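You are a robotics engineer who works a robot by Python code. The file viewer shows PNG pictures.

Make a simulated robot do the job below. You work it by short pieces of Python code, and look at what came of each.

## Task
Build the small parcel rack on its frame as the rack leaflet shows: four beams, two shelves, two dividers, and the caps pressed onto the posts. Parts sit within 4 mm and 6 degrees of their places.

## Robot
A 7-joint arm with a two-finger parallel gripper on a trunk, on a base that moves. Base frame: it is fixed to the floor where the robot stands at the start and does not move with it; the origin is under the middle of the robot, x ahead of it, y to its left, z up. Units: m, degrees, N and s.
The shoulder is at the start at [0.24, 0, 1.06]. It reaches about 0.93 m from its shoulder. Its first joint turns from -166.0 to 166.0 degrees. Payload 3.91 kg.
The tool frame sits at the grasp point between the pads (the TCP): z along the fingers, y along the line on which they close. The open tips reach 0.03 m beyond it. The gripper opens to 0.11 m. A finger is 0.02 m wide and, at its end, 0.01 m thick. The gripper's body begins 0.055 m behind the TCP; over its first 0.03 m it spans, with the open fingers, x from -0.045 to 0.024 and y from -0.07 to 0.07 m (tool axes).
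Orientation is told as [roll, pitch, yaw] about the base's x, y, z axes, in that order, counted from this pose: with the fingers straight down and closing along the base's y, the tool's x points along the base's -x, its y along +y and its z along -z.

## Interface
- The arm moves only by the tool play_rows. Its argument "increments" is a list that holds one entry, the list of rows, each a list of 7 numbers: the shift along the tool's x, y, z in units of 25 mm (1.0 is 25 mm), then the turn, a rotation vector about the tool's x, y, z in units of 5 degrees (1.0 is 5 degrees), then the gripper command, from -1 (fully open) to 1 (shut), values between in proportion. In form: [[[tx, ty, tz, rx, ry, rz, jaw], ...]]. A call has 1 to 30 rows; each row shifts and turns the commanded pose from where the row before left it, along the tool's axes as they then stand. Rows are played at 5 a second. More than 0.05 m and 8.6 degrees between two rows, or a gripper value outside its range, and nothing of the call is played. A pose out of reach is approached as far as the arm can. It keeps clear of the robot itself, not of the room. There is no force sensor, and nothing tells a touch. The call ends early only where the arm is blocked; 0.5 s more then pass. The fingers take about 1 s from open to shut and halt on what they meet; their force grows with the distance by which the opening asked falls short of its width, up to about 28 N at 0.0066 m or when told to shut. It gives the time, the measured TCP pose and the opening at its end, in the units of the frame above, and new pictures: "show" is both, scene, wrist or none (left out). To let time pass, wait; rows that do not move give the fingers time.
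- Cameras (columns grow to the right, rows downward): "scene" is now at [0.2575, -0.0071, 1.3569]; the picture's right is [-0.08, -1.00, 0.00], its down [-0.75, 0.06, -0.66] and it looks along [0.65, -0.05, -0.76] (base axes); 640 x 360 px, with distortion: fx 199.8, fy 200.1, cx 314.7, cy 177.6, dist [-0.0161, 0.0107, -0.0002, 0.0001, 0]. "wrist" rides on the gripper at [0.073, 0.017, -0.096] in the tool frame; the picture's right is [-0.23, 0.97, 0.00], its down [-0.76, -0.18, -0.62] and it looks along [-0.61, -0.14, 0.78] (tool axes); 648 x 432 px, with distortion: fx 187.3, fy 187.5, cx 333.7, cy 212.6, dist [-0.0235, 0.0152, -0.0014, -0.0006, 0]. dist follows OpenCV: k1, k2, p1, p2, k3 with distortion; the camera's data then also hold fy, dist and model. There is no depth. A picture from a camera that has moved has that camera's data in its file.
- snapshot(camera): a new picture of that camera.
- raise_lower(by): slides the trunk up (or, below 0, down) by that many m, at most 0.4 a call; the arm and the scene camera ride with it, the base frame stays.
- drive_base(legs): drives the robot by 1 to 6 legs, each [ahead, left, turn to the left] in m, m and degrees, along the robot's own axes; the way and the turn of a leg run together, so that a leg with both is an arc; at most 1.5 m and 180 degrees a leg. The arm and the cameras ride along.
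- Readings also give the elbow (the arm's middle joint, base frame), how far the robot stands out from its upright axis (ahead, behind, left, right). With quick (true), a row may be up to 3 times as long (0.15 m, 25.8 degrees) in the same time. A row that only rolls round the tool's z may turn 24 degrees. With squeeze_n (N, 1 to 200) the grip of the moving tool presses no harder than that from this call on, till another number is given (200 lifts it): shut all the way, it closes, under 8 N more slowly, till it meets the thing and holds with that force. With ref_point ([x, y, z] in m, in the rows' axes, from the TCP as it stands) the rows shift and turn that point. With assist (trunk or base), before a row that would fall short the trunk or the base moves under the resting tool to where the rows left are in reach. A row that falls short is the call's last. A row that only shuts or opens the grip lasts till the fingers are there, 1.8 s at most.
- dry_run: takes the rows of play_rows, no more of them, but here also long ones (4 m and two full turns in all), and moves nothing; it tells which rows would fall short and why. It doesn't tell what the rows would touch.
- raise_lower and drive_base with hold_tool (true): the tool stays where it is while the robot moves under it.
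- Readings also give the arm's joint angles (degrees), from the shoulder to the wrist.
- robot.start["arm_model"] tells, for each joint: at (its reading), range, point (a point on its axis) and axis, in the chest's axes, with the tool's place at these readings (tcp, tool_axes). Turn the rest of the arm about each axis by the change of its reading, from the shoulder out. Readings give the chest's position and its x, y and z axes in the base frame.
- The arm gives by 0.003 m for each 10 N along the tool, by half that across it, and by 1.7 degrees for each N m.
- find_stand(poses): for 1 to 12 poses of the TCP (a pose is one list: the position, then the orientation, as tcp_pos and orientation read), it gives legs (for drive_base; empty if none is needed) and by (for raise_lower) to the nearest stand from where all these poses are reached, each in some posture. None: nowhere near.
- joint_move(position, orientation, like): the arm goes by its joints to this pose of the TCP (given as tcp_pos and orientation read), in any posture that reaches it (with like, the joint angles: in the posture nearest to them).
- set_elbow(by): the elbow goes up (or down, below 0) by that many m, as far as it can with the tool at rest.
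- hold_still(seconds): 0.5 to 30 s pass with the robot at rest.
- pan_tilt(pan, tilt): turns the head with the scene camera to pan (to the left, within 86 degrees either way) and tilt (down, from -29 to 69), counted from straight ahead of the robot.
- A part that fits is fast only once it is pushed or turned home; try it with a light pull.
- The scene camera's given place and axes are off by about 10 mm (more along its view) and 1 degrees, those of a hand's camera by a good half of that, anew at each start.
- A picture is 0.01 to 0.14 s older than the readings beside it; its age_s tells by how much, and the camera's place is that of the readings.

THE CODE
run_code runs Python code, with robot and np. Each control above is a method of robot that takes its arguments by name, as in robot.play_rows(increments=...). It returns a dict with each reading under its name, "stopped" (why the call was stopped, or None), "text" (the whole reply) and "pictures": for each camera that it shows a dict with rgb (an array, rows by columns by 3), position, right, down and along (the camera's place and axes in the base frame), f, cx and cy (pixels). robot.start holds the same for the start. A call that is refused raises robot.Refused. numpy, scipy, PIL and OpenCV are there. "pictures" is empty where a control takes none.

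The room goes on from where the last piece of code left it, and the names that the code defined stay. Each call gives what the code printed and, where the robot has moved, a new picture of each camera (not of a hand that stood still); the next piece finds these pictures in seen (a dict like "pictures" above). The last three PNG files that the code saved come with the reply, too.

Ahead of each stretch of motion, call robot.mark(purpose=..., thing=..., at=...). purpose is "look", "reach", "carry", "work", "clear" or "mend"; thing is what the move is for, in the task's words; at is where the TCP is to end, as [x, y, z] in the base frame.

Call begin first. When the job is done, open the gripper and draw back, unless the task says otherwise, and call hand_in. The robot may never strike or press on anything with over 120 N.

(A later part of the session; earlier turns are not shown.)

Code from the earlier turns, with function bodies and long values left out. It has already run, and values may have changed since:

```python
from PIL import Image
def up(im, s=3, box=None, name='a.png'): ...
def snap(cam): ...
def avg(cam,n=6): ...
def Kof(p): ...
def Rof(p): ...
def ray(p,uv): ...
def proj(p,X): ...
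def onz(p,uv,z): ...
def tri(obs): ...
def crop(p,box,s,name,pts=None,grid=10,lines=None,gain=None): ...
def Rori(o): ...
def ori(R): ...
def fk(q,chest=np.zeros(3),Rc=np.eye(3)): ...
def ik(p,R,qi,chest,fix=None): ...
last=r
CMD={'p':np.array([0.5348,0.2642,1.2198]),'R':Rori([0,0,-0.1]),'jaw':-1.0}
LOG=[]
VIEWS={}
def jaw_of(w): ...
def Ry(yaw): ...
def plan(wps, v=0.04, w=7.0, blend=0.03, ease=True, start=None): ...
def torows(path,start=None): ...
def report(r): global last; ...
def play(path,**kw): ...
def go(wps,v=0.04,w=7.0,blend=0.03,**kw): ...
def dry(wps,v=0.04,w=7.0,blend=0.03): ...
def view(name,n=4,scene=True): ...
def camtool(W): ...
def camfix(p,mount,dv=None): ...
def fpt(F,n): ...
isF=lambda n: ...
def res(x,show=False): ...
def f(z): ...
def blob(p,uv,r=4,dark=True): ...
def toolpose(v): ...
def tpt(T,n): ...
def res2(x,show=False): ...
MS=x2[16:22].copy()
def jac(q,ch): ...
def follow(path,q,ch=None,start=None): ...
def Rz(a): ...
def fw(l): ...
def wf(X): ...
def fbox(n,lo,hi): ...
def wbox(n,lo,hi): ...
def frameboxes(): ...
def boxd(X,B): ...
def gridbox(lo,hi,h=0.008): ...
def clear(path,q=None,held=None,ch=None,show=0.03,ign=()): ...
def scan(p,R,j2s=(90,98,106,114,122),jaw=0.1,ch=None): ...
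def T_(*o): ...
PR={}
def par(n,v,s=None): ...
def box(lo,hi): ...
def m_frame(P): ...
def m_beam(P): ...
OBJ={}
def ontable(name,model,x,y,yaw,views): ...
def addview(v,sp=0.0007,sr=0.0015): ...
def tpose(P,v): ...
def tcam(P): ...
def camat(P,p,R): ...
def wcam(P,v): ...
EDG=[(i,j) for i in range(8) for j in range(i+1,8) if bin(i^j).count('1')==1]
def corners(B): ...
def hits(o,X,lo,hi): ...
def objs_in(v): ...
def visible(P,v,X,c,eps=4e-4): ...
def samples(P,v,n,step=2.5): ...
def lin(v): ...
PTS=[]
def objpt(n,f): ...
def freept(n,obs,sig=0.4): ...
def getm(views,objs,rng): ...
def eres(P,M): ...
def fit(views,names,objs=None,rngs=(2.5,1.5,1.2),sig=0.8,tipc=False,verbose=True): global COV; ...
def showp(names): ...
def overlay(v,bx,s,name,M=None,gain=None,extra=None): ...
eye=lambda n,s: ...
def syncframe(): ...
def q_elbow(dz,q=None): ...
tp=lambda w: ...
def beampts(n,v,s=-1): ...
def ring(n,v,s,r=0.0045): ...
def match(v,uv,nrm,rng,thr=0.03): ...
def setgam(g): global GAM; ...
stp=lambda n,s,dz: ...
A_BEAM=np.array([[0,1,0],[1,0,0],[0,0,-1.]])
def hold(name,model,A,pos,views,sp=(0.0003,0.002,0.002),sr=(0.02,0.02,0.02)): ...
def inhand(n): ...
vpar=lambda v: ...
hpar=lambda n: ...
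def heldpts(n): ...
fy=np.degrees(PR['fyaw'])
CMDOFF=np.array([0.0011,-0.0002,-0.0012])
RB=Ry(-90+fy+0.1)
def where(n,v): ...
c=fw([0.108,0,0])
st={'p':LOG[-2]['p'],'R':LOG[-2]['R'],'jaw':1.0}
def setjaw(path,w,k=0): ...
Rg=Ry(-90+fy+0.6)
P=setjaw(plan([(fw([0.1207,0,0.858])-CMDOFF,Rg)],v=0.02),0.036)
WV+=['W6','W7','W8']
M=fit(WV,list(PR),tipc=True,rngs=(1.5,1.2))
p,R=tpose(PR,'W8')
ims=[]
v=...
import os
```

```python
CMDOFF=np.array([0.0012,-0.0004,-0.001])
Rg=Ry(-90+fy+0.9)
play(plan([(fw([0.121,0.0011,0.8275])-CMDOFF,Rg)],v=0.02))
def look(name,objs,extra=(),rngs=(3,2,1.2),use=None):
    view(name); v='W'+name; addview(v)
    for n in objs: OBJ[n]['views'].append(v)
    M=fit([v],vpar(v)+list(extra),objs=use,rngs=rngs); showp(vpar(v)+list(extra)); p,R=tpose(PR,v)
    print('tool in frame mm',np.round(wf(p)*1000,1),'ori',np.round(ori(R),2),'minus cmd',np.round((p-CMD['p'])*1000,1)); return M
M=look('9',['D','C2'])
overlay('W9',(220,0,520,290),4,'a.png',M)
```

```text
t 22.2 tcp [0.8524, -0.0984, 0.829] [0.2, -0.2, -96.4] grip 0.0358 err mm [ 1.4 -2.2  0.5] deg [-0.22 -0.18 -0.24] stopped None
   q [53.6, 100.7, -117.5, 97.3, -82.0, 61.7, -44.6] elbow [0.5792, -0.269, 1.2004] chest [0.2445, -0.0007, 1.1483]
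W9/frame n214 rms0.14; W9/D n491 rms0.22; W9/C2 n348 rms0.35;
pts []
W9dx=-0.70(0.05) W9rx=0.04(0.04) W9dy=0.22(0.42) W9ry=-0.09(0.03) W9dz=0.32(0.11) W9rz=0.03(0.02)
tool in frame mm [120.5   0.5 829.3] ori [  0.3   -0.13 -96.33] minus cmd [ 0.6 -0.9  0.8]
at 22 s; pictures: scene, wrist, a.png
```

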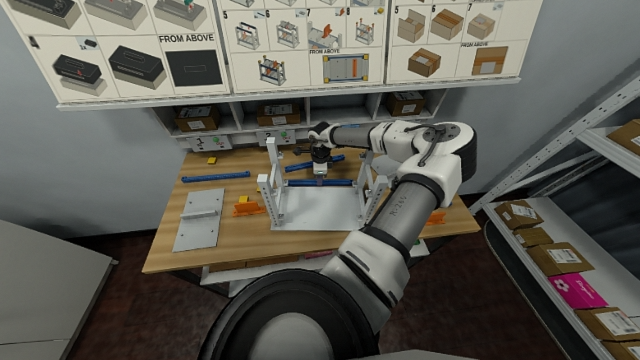

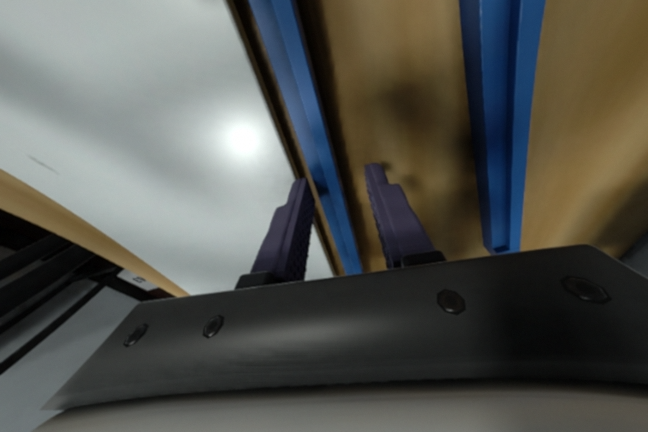

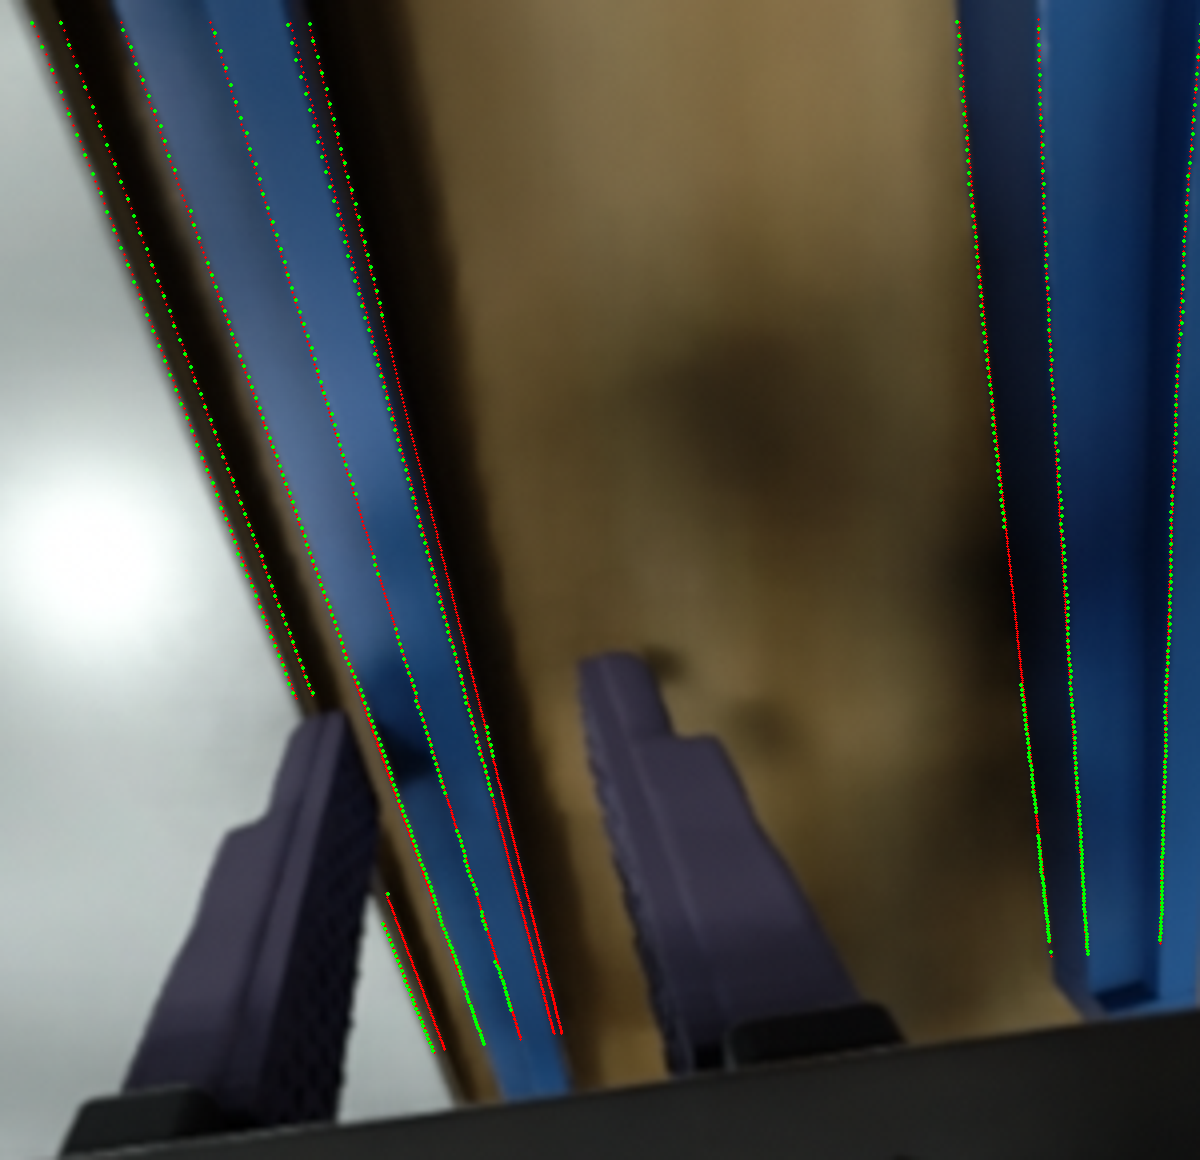

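```python
tgt=CMD['p']+Rz(PR['fyaw'])@[0.0005,0.0004,0]; tgt[2]=0.8115
play(plan([(tgt,Rg)],v=0.008))
M=look('10',['D','C2'],extra=[],use=['frame','D'])
M=fit(['W10'],['C2x','C2yaw'],objs=['C2']); where('C2','W10')
overlay('W10',(220,0,520,290),4,'a.png',M)
```

```text
t 23.4 tcp [0.8525, -0.0957, 0.8121] [0.2, -0.2, -96.4] grip 0.0358 err mm [0.9 0.1 0.6] deg [-0.22 -0.18 -0.24] stopped None
   q [52.8, 99.1, -118.8, 96.2, -83.4, 60.6, -44.3] elbow [0.5825, -0.2681, 1.19] chest [0.2446, -0.0007, 1.1483]
W10/frame n185 rms0.11; W10/D n415 rms0.27;
pts []
W10dx=0.17(0.05) W10rx=0.02(0.04) W10dy=0.11(0.42) W10ry=-0.04(0.03) W10dz=0.02(0.09) W10rz=0.02(0.03)
tool in frame mm [121.1   1.8 811.4] ori [  0.28  -0.17 -96.34] minus cmd [ 0.9 -0.1 -0.1]
W10/C2 n412 rms0.40;
pts []
C2 W10 in frame mm [112.9   1.1 781. ] deg [0.   0.   1.21]
at 23 s; pictures: scene, wrist, a.png
```

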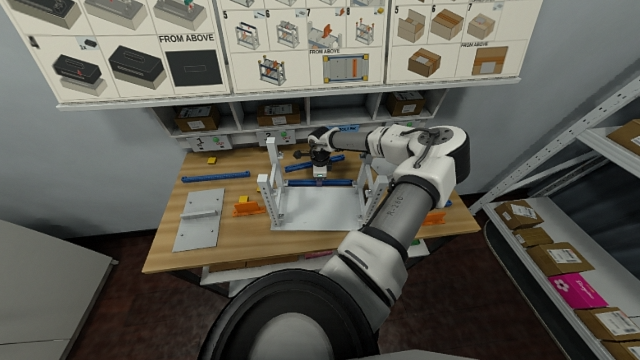

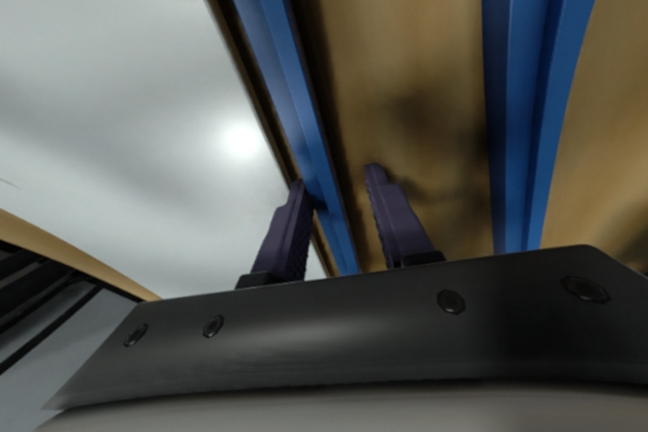

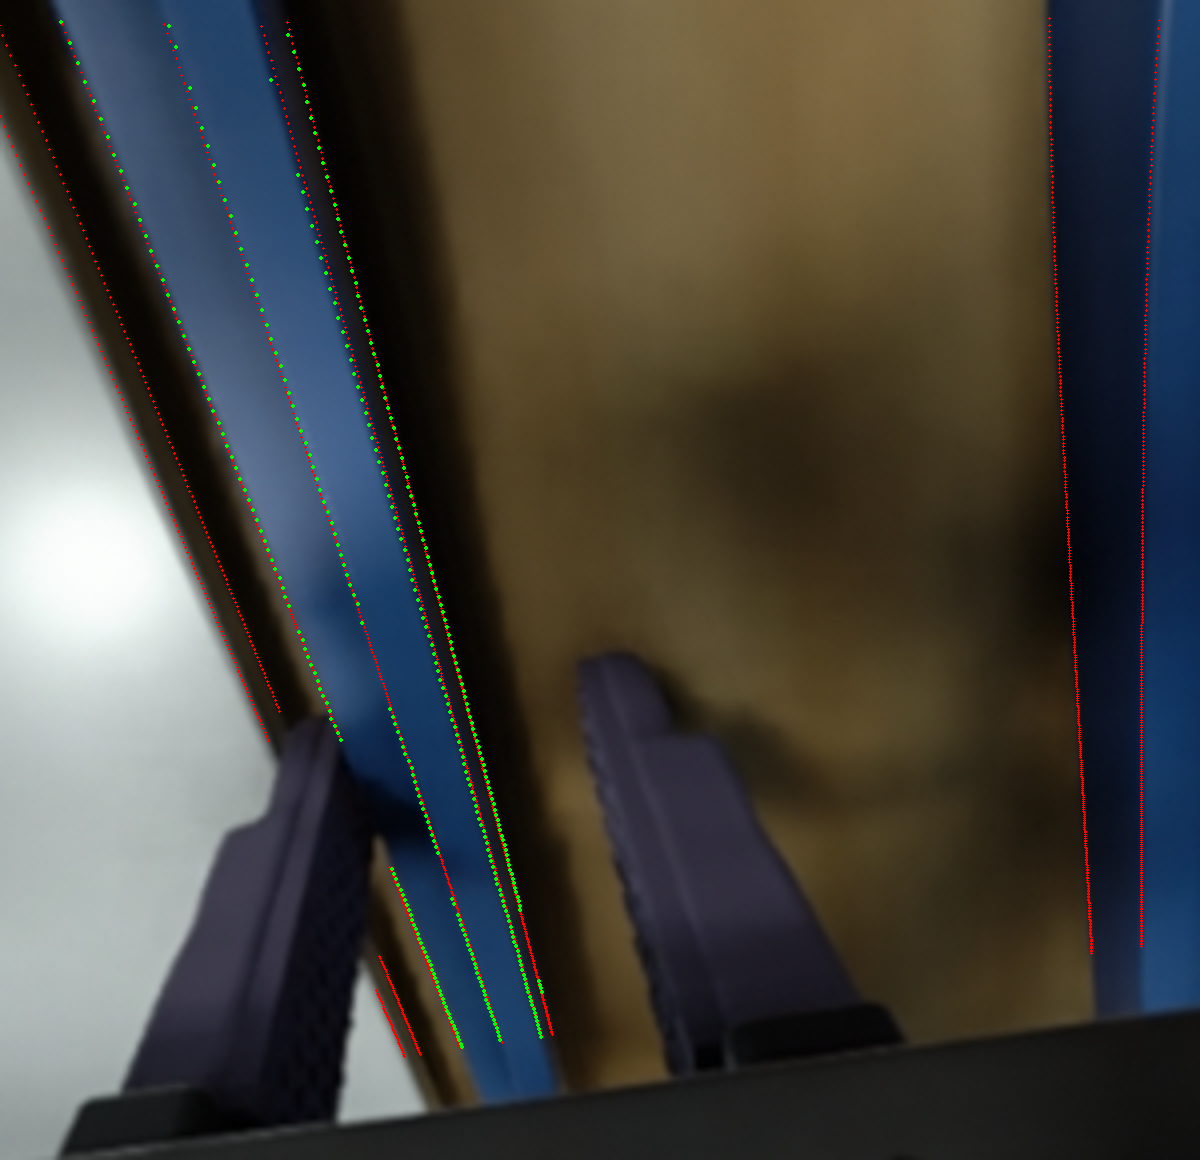

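```python
def shut(n=2,**kw): return play([(CMD['p'].copy(),CMD['R'].copy(),1.0)]*n,**kw)
shut(3)
M=look('11',['D'],use=['frame','D'])
p,R=tpose(PR,'W11'); pc,_=OBJ['C2']['pose'](PR,'W11'); h=R.T@(pc-p); print(h)
hold('HC2',m_beam,A_BEAM,[h[0],0,h[2]],['W11'],sp=(0.0003,0.001,0.001),sr=(0.02,0.003,0.01))
M=fit(['W11'],hpar('HC2'),objs=['HC2'],rngs=(3,2,1.2)); showp(hpar('HC2'))
play(plan([(CMD['p']+[0,0,0.015],)],v=0.008))
M=look('12',['D'],use=['frame','D'])
hold('HC3',m_beam,A_BEAM,[h[0],0,h[2]],['W12'],sp=(0.0003,0.002,0.005),sr=(0.05,0.03,0.02))
M=fit(['W12'],hpar('HC3'),objs=['HC3'],rngs=(4,3,2,1.2)); showp(hpar('HC3'))
a=VIEWS['W11']['rgb'][0:290,240:420]; b=VIEWS['W12']['rgb'][0:290,240:420]; up(np.hstack([a,b]),4,None,'a.png')
```

```text
t 24.8 tcp [0.8526, -0.0957, 0.8121] [0.1, -0.2, -95.8] grip 0.0173 err mm [1.  0.1 0.6] deg [-0.21 -0.08  0.36] stopped None
   q [52.8, 99.1, -118.8, 96.2, -83.4, 60.6, -44.8] elbow [0.5825, -0.2681, 1.19] chest [0.2446, -0.0007, 1.1483]
W11/frame n155 rms0.09; W11/D n419 rms0.28;
pts []
W11dx=-0.08(0.05) W11rx=0.01(0.05) W11dy=0.14(0.43) W11ry=-0.05(0.03) W11dz=-0.41(0.09) W11rz=-0.03(0.04)
tool in frame mm [121.3   1.8 811.4] ori [  0.27  -0.17 -95.85] minus cmd [ 1.  -0.1 -0.1]
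[-0.0004 -0.0086  0.0303]
W11/HC2 n218 rms0.30;
pts []
HC2x=-0.42(0.30) HC2y=0.16(0.15) HC2z=30.46(0.49) HC2rx=-0.41(0.33) HC2ry=0.10(0.17) HC2rz=0.21(0.05)
t 25.7 tcp [0.8523, -0.0961, 0.8258] [0.1, -0.2, -95.8] grip 0.0173 err mm [ 0.7 -0.3 -0.7] deg [-0.21 -0.08  0.36] stopped None
   q [53.4, 100.5, -117.7, 97.1, -82.2, 61.5, -45.0] elbow [0.5836, -0.2687, 1.2002] chest [0.2446, -0.0007, 1.1483]
W12/frame n186 rms0.09; W12/D n482 rms0.22;
pts []
W12dx=0.34(0.06) W12rx=0.04(0.05) W12dy=0.20(0.45) W12ry=-0.08(0.03) W12dz=0.16(0.11) W12rz=-0.03(0.03)
tool in frame mm [121.1   1.9 826.4] ori [  0.27  -0.15 -95.84] minus cmd [ 0.8  0.  -0.1]
W12/HC3 n224 rms0.20;
pts []
HC3x=-0.42(0.30) HC3y=-0.21(0.22) HC3z=32.66(0.84) HC3rx=-0.34(0.37) HC3ry=2.70(0.74) HC3rz=0.64(0.13)
at 26 s; pictures: scene, wrist, a.png
```

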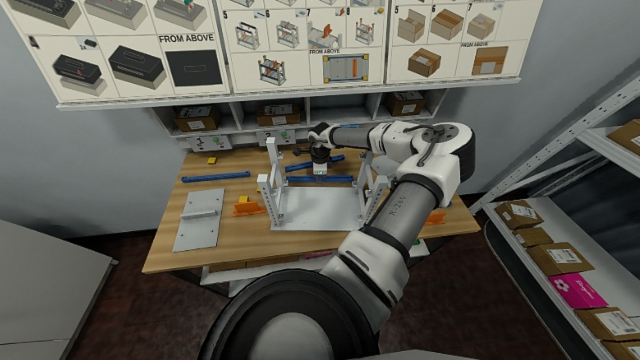

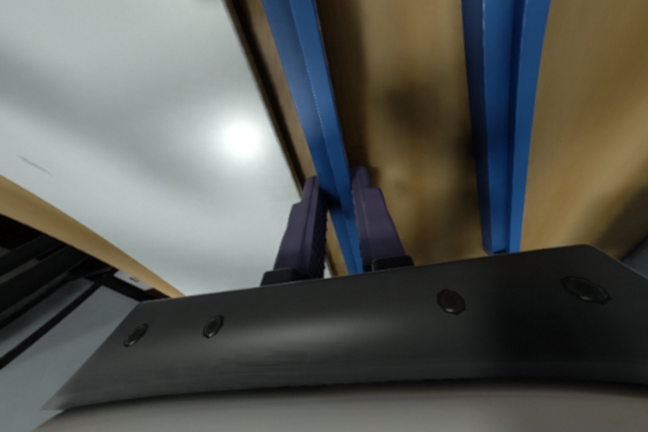

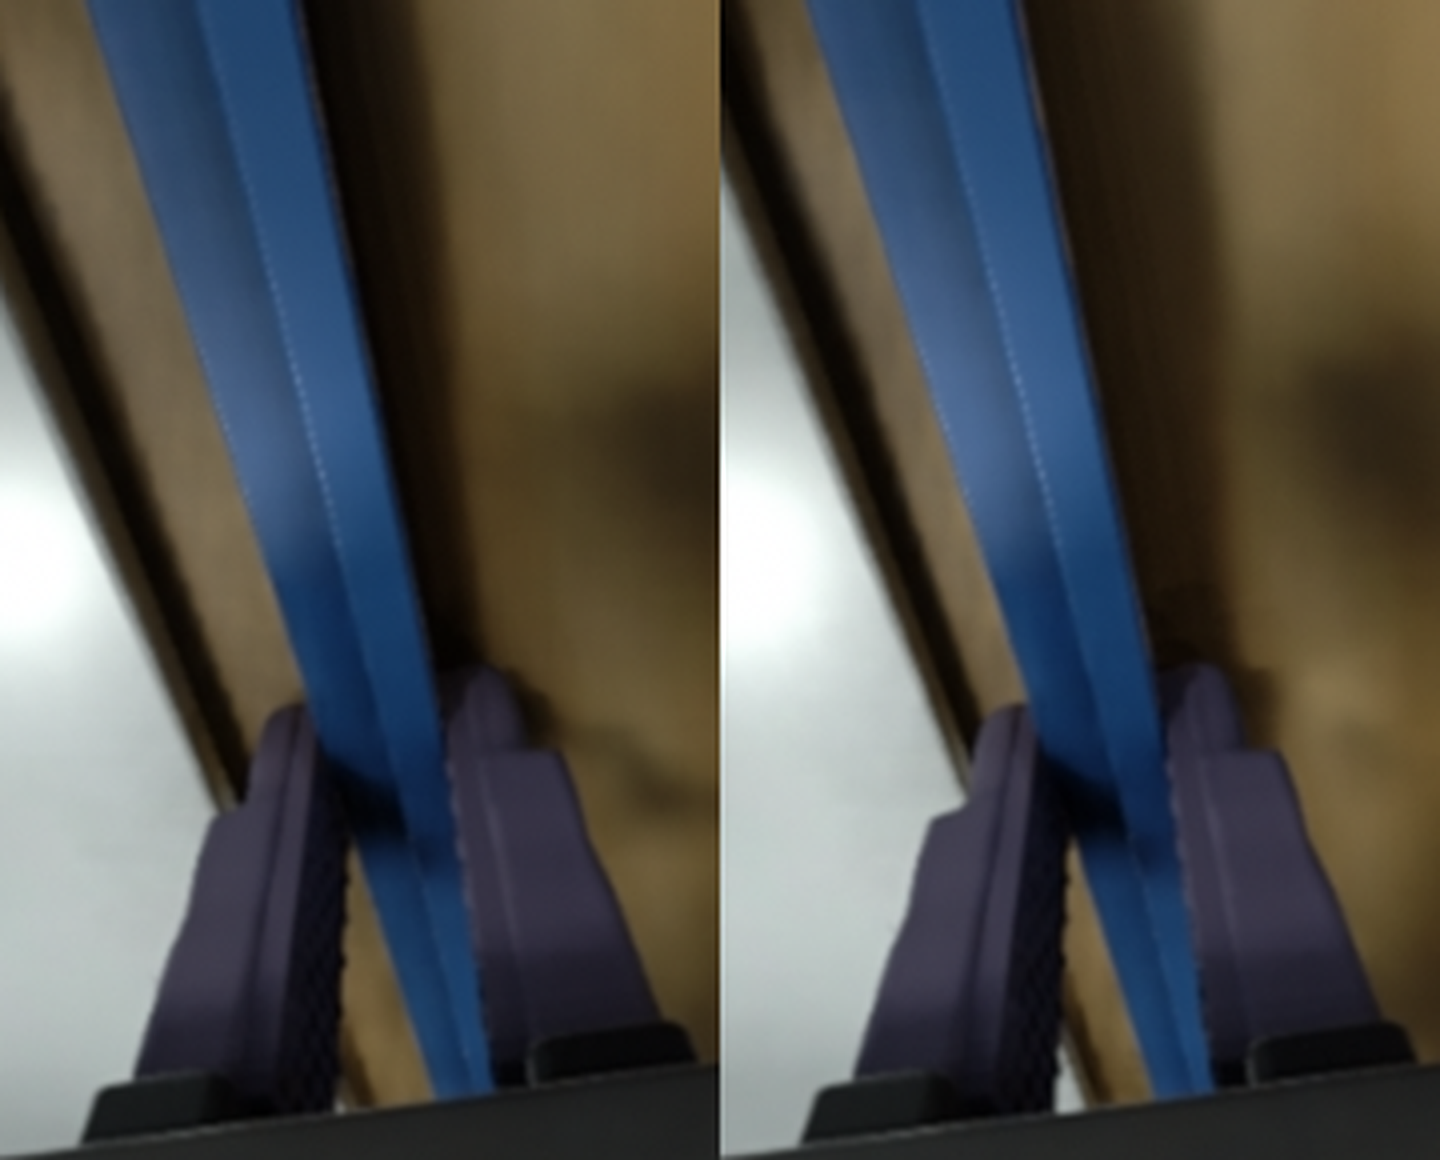

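```python
def edgeoff(v,n,vref,rng=2.0):
    S,uv,nr=samples(PR,vref,n,step=2.0); off,ok,g=match(v,uv,nr,rng); return S,uv,nr,off,ok
S,uv,nr,o1,k1=edgeoff('W11','HC2','W11'); _,_,_,o2,k2=edgeoff('W12','HC2','W11')
for key in sorted({tuple(s[:3].astype(int)) for s in S}):
    m=(S[:,:3]==key).all(1)&k1&k2
    print(key,[(int(a),round(float(np.median(((o2-o1)*np.sign(nr[:,0]))[m&(uv[:,1]>=a)&(uv[:,1]<a+45)])),2)) for a in range(0,270,45) if (m&(uv[:,1]>=a)&(uv[:,1]<a+45)).sum()>2])
cS=lambda v:camfix(VIEWS[v],MS)
ims=[]
for v,n in (('11','HC2'),('12','HC2')):
    p,R=OBJ[n]['pose'](PR,'W'+v); C=corners([box([-.009,-.136,0],[.009,.136,.02])])[0]@R.T+p
    crop(VIEWS['S'+v],(270,160,370,195),16,'a.png',lines=[proj(cS('S'+v),C[[i,j]]) for i,j in EDG],grid=0); ims.append(np.array(Image.open('a.png')))
Image.fromarray(np.vstack(ims)).save('a.png')
r=robot.snapshot(camera='wrist'); print(r['text'])
```

```text
(np.int64(0), np.int64(4), np.int64(6)) [(0, 0.04), (45, 0.07), (90, -0.01), (135, 0.08), (180, 0.03), (225, 0.03)]
(np.int64(1), np.int64(1), np.int64(3)) [(0, 0.22), (45, 0.18), (135, 0.33)]
(np.int64(1), np.int64(4), np.int64(6)) [(0, -0.04), (45, 0.03), (90, -0.02), (135, -0.06), (180, 0.02), (225, -0.0)]
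(np.int64(1), np.int64(5), np.int64(7)) [(45, -0.21), (90, -0.24), (135, 0.24)]
taken
at 26 s; pictures: a.png
```

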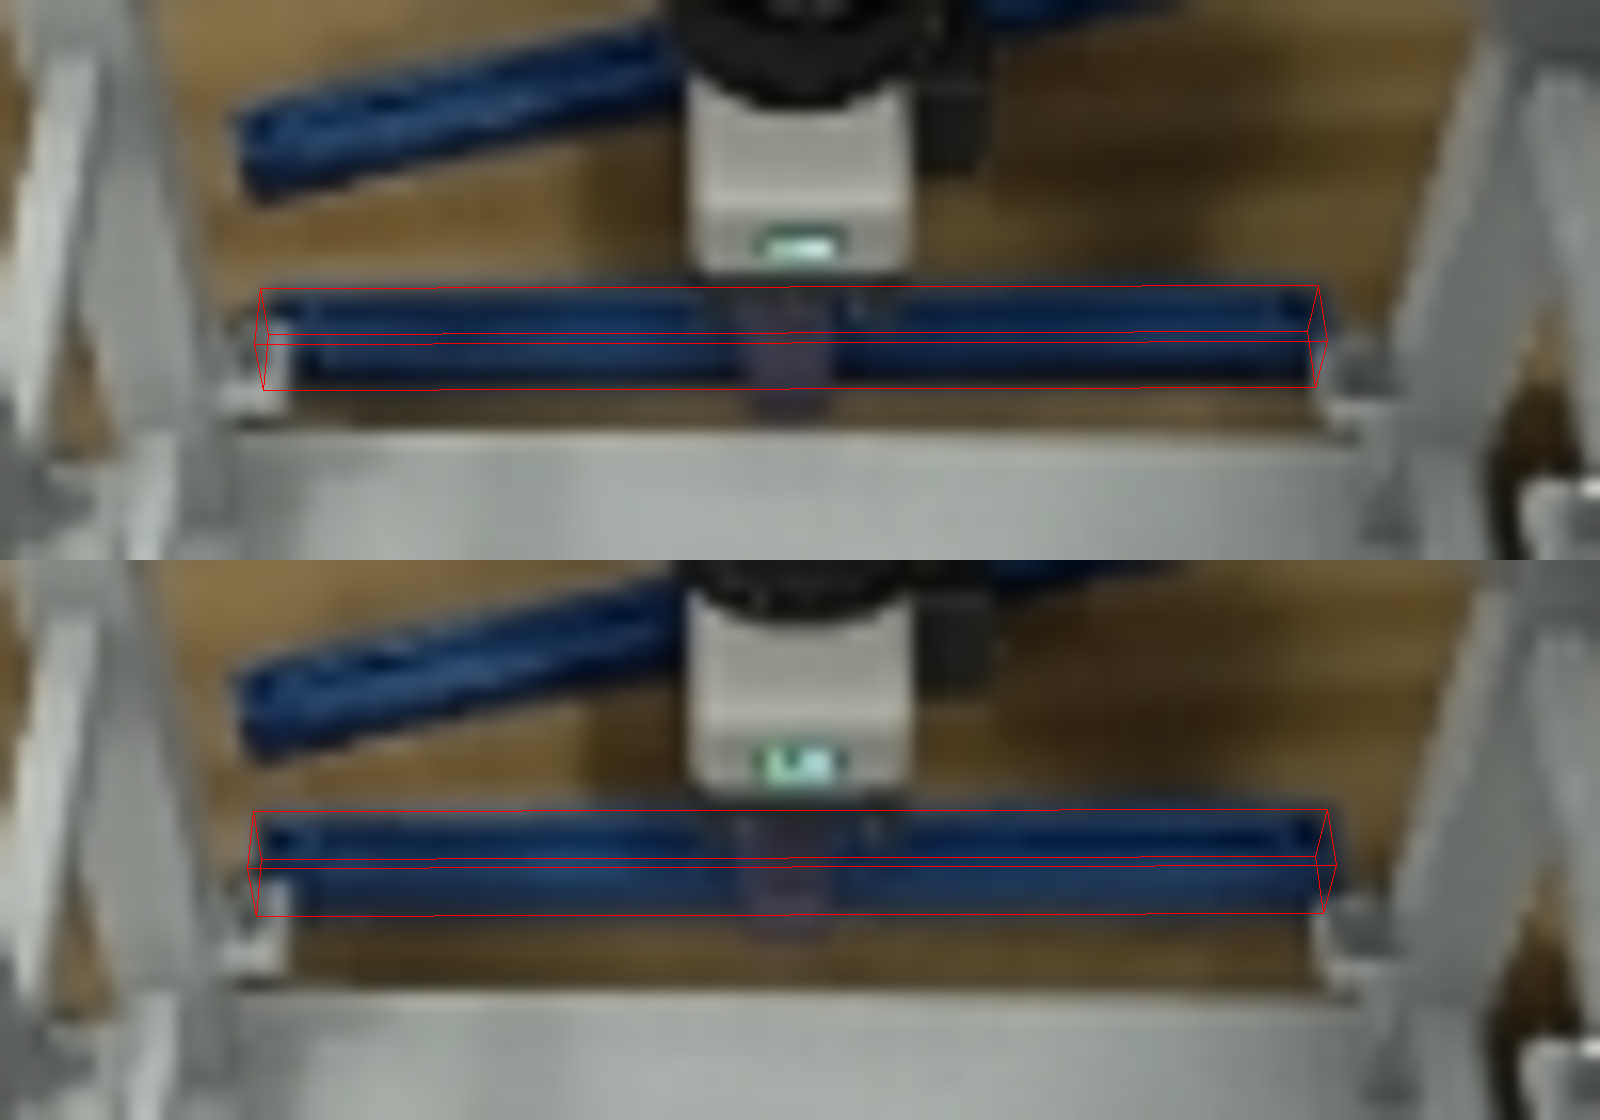

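```python
del OBJ['HC3']; OBJ['HC2']['views'].append('W12')
CMDOFF=np.array([0.0008,-0.0002,-0.0001])
robot.mark(purpose="carry", thing="lower rear beam", at=list(fw([0.07,0,0.877])))
RB=Ry(-90+fy+0.1)
wp=[(fw([0.112,0.0004,0.865])-CMDOFF,RB),(fw([0.097,0.0004,0.90])-CMDOFF,RB)]
P=plan(wp,v=0.015,blend=0.015); clear(P,held=heldpts('HC2')); play(P)
M=look('13',['D','HC2'],use=['frame','D']); where('HC2','W13')
def slipcheck(v,n,vref):
    S,uv,nr,o1,k1=edgeoff(vref,n,vref); _,_,_,o2,k2=edgeoff(v,n,vref)
    for key in sorted({tuple(s[:3].astype(int).tolist()) for s in S}):
        m=(S[:,:3]==key).all(1)&k1&k2
        if m.sum()>5: print('  slip px',key,[round(float(np.median(((o2-o1)*np.sign(nr[:,0]))[m&(uv[:,1]>=a)&(uv[:,1]<a+70)])),2) for a in range(0,280,70) if (m&(uv[:,1]>=a)&(uv[:,1]<a+70)).sum()>2])
slipcheck('W13','HC2','W11')
overlay('W13',(100,0,560,300),4,'a.png',M)
```

```text
7 rows; q end [  59.  108. -111.  105.  -77.   65.  -43.] elbow [ 0.5516 -0.2793  1.2479] limit margins [105.  16.  30.  42.  83.  50. 127.]
    [('held', 'postBR', 6, 6), ('held', 'postBL', 6, 6), ('held', 'lobrBR', 7, 6), ('held', 'lobrBL', 7, 6), ('fing', 'base', 18, 0), ('held', 'base', 19, 0), ('cam', 'upbrBL', 22, 6), ('fore', 'ledge', 23, 6), ('wrist', 'ledge', 28, 6), ('held', 'braceR', 28, 6), ('held', 'braceL', 29, 6)]
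t 27.6 tcp [0.8295, -0.0945, 0.8998] [-0.2, -0.1, -96.9] grip 0.0173 err mm [ 2.  -0.4 -0.3] deg [-0.08  0.21  0.06] stopped None
   q [58.4, 107.9, -111.6, 104.6, -76.6, 65.6, -43.4] elbow [0.5546, -0.2763, 1.2472] chest [0.2447, -0.0007, 1.1483]
W13/frame n182 rms0.11; W13/D n513 rms0.12;
pts []
W13dx=0.01(0.21) W13rx=0.04(0.04) W13dy=0.11(0.33) W13ry=0.03(0.06) W13dz=-0.22(0.11) W13rz=-0.01(0.03)
tool in frame mm [ 97.5   0.5 899.9] ori [ -0.25  -0.12 -96.86] minus cmd [ 1.3 -0.2 -0.2]
HC2 W13 in frame mm [ 97.6  -0.  869.5] deg [-0.02 -0.16  0.02]
  slip px (0, 4, 6) [0.14, 0.11, 0.06, 0.02]
  slip px (1, 1, 3) [-0.84, 1.26, -0.3]
  slip px (1, 4, 6) [0.28, -0.07, -0.02, -0.01]
  slip px (1, 5, 7) [-0.64, 1.42, -0.29]
at 28 s; pictures: scene, wrist, a.png
```

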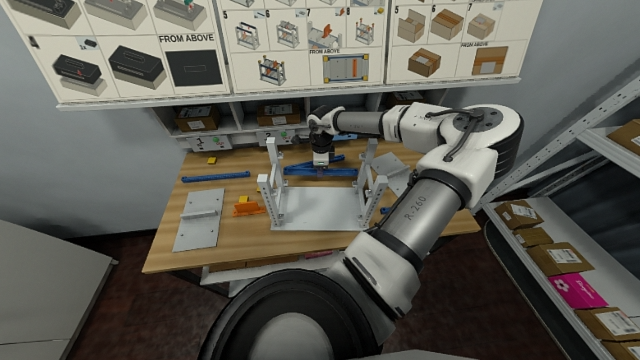

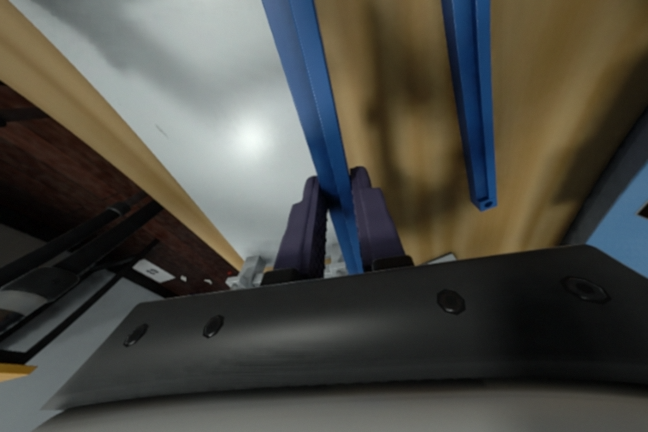

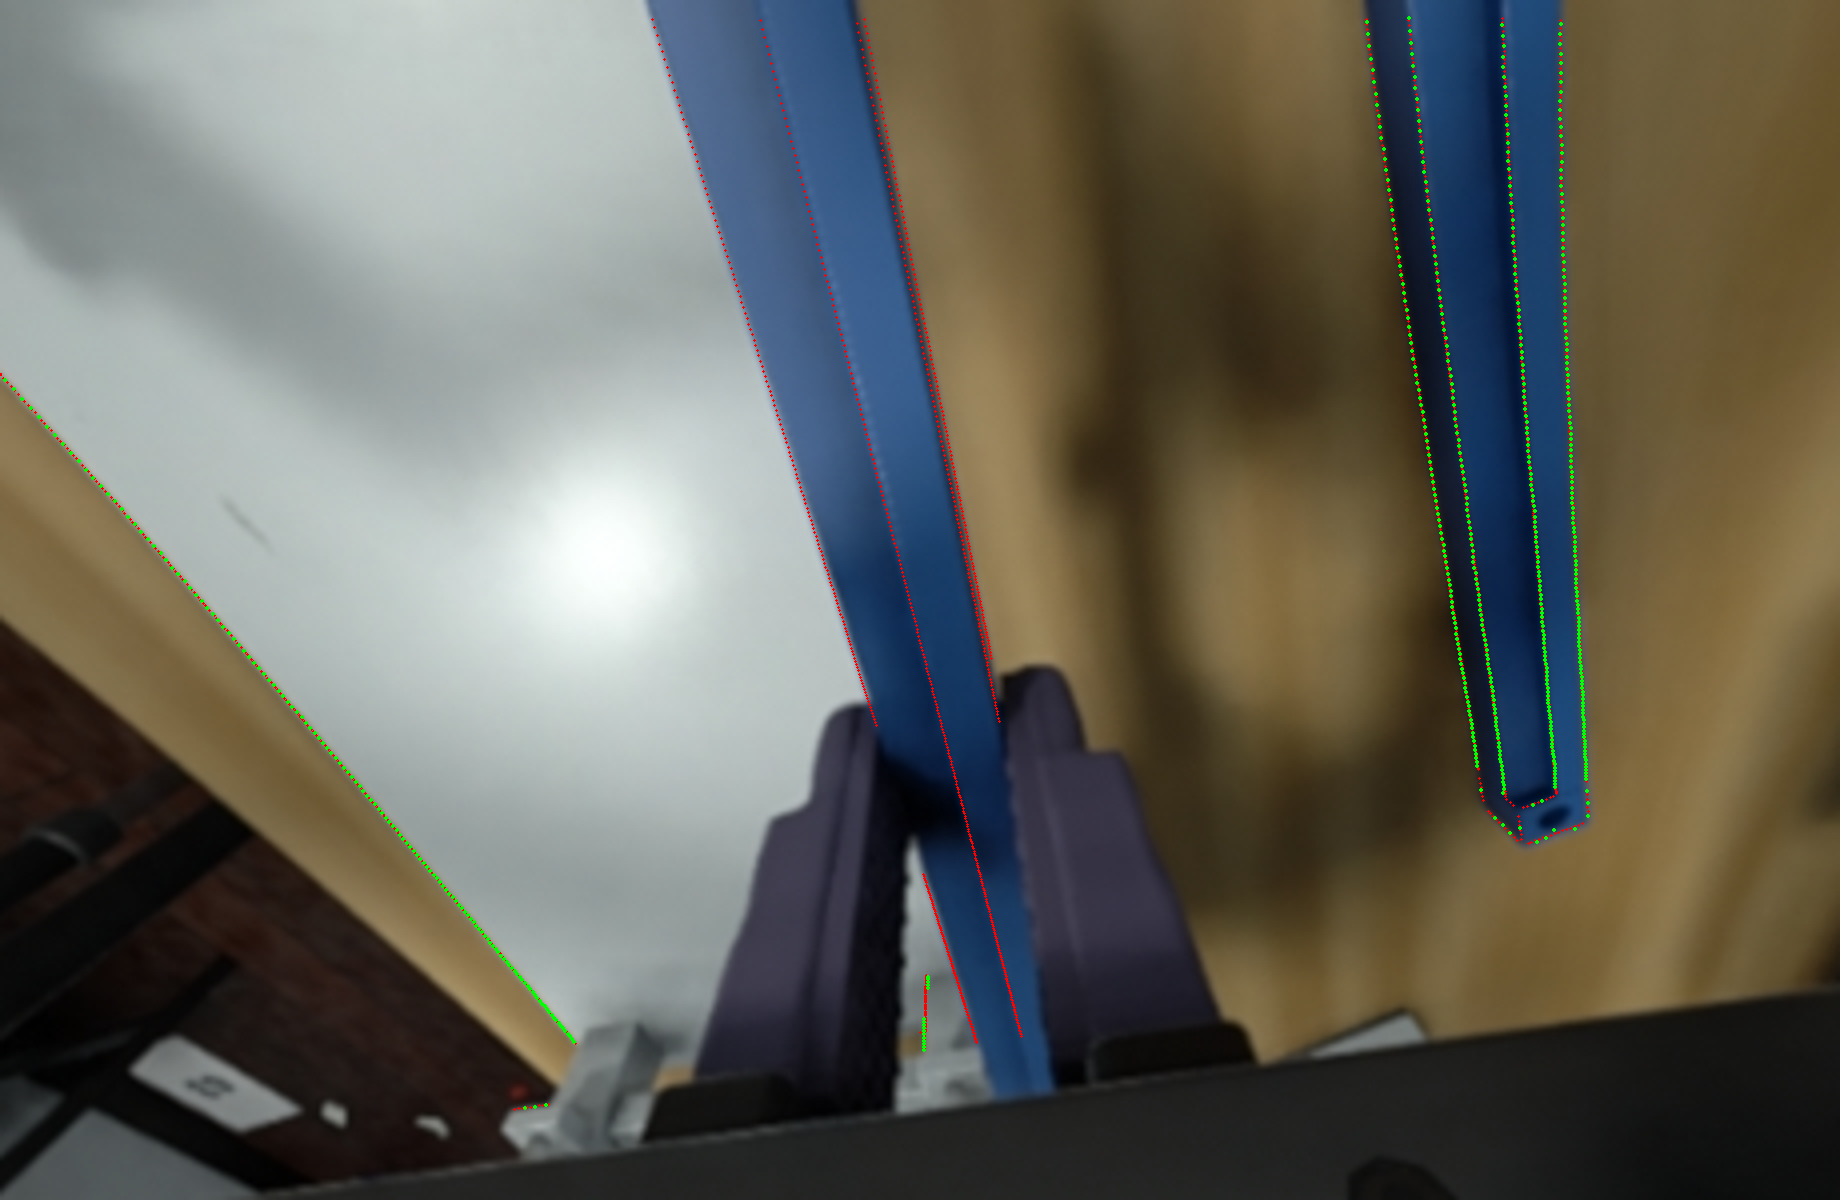

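```python
def fmove(d,dyaw=0): return (CMD['p']+Rz(PR['fyaw'])@np.array(d,float),Rz(np.radians(dyaw))@CMD['R'])
play(plan([fmove([PR['b']-0.0976,0,-0.001])],v=0.008))
M=look('14',['D','HC2'],use=['frame','D']); where('HC2','W14'); slipcheck('W14','HC2','W11')
overlay('W14',(100,0,560,300),4,'a.png',M)
crop(VIEWS['S14'],(265,160,375,200),16,'b.png',grid=0)
```

```text
t 28.9 tcp [0.8017, -0.0912, 0.8991] [-0.2, -0.1, -96.9] grip 0.0173 err mm [ 1.6 -0.5  0. ] deg [-0.08  0.21  0.06] stopped None
   q [61.3, 109.4, -111.5, 110.6, -77.8, 64.1, -40.5] elbow [0.5392, -0.2879, 1.2579] chest [0.2446, -0.0007, 1.1483]
W14/frame n215 rms0.10; W14/D n531 rms0.14;
pts []
W14dx=-0.81(0.15) W14rx=0.03(0.04) W14dy=0.47(0.32) W14ry=-0.09(0.04) W14dz=0.35(0.08) W14rz=0.01(0.03)
tool in frame mm [ 68.9   0.5 899.7] ori [ -0.08  -0.13 -96.86] minus cmd [ 0.4 -0.   0.6]
HC2 W14 in frame mm [ 69.    0.  869.2] deg [-0.03 -0.33  0.02]
  slip px (0, 4, 6) [0.13, 0.07, 0.05, 0.02]
  slip px (1, 1, 3) [-0.57, 1.27, -0.33]
  slip px (1, 4, 6) [0.25, -0.04, -0.07, 0.01]
  slip px (1, 5, 7) [-0.44, 1.39, -0.31]
at 29 s; pictures: scene, wrist, a.png, b.png
```

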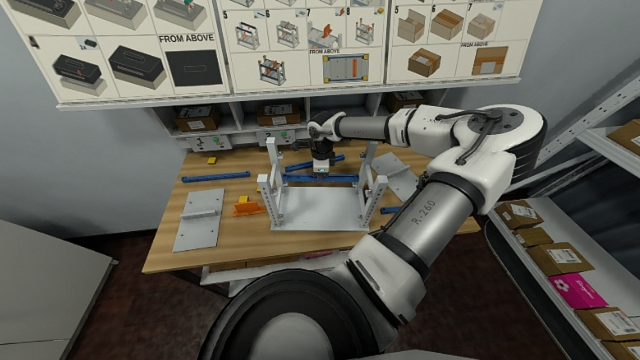

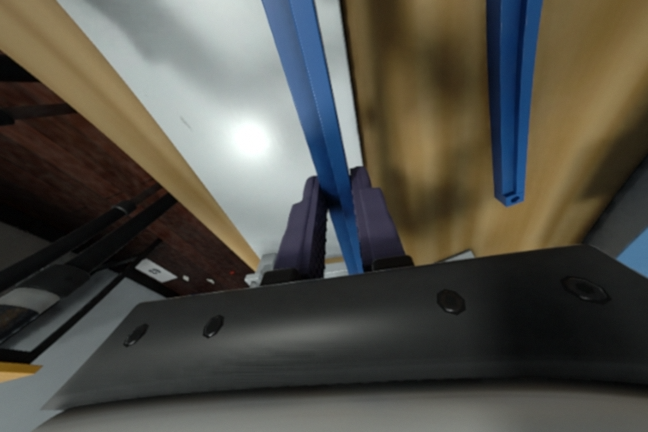

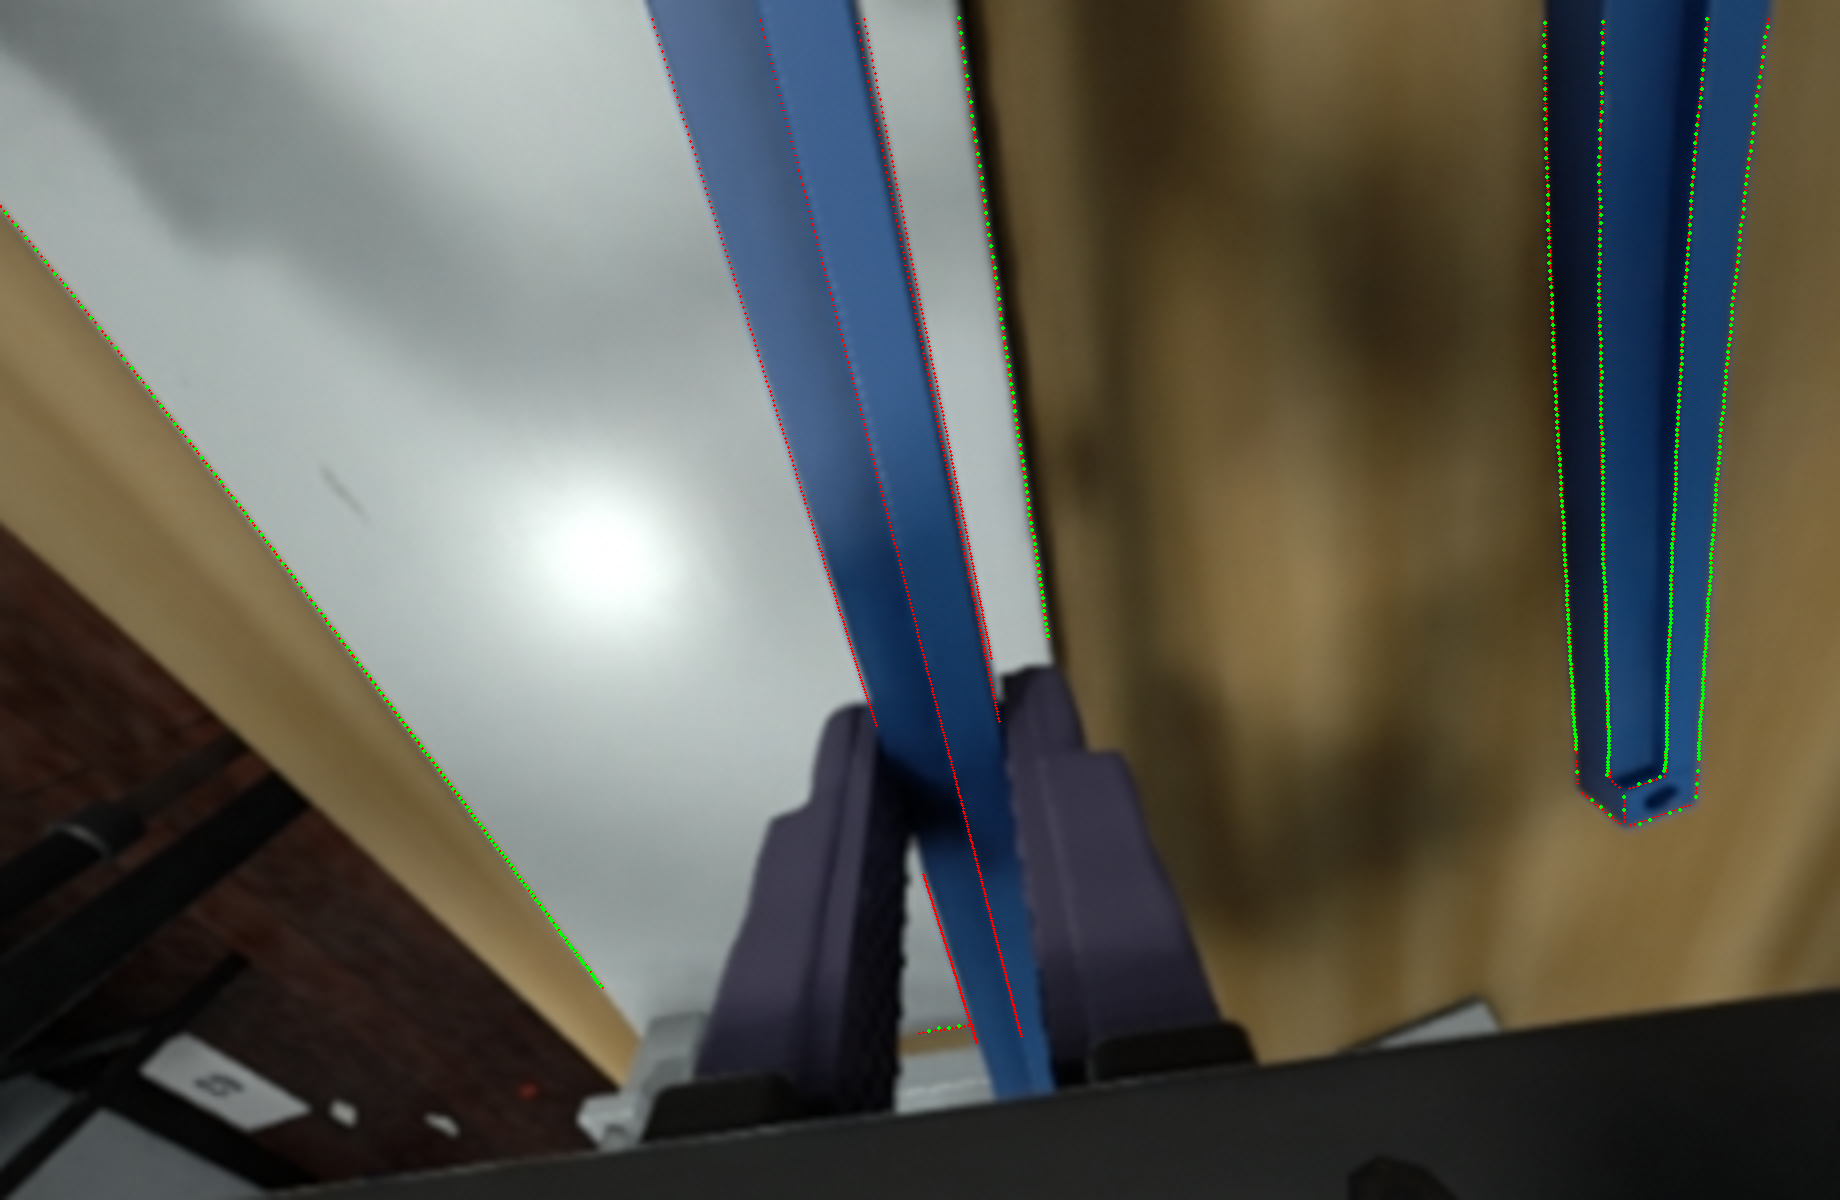

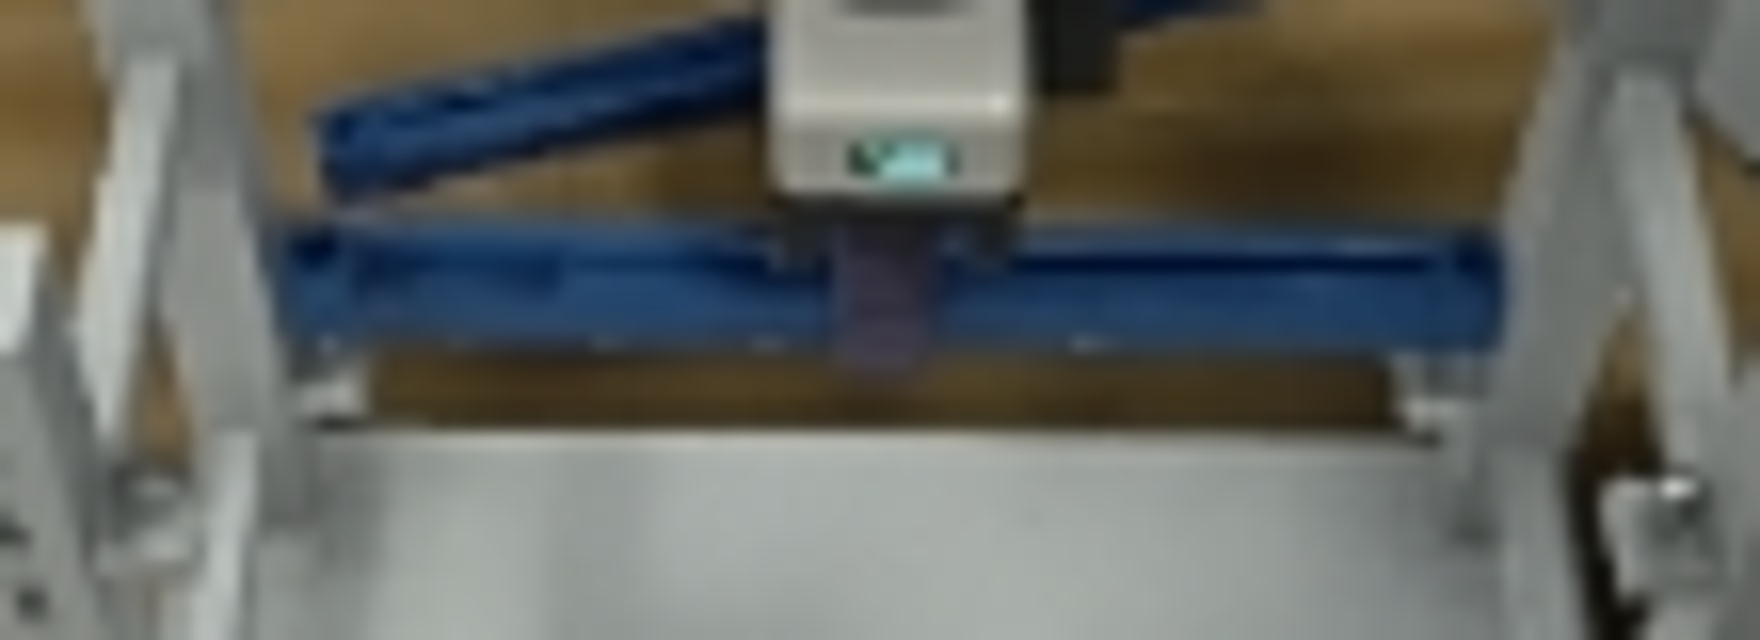

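```python
play(plan([fmove([0.0008,0,-0.003]),fmove([0.0008,0,-0.0232])],v=0.005,blend=0))
M=look('15',['D','HC2'],use=['frame','D']); where('HC2','W15'); slipcheck('W15','HC2','W11')
overlay('W15',(100,0,560,300),4,'a.png',M)
crop(VIEWS['S15'],(265,160,375,200),16,'b.png',grid=0)
```

```text
t 30.3 tcp [0.8023, -0.0895, 0.8794] [0.1, -0.1, -96.8] grip 0.0173 err mm [1.5 1.3 3.5] deg [-0.11 -0.09  0.16] stopped None
   q [60.2, 107.5, -113.6, 109.8, -80.0, 62.7, -39.7] elbow [0.5459, -0.2848, 1.2423] chest [0.2431, -0.0006, 1.1486]
W15/frame n201 rms0.11; W15/D n557 rms0.15;
pts []
W15dx=-0.35(0.12) W15rx=0.03(0.04) W15dy=0.66(0.32) W15ry=-0.07(0.04) W15dz=0.72(0.07) W15rz=-0.02(0.03)
tool in frame mm [ 69.9   1.4 879.3] ori [  0.04  -0.08 -96.88] minus cmd [0.7 0.8 3.4]
HC2 W15 in frame mm [ 70.1   0.9 848.8] deg [ 0.02 -0.45 -0.01]
  slip px (0, 4, 6) [0.08, -0.0, 0.03, 0.01]
  slip px (1, 1, 3) [-0.57, 1.25, -0.3]
  slip px (1, 4, 6) [0.22, -0.08, -0.08, -0.07]
  slip px (1, 5, 7) [-0.5, 1.38, -0.31]
at 30 s; pictures: scene, wrist, a.png, b.png
```

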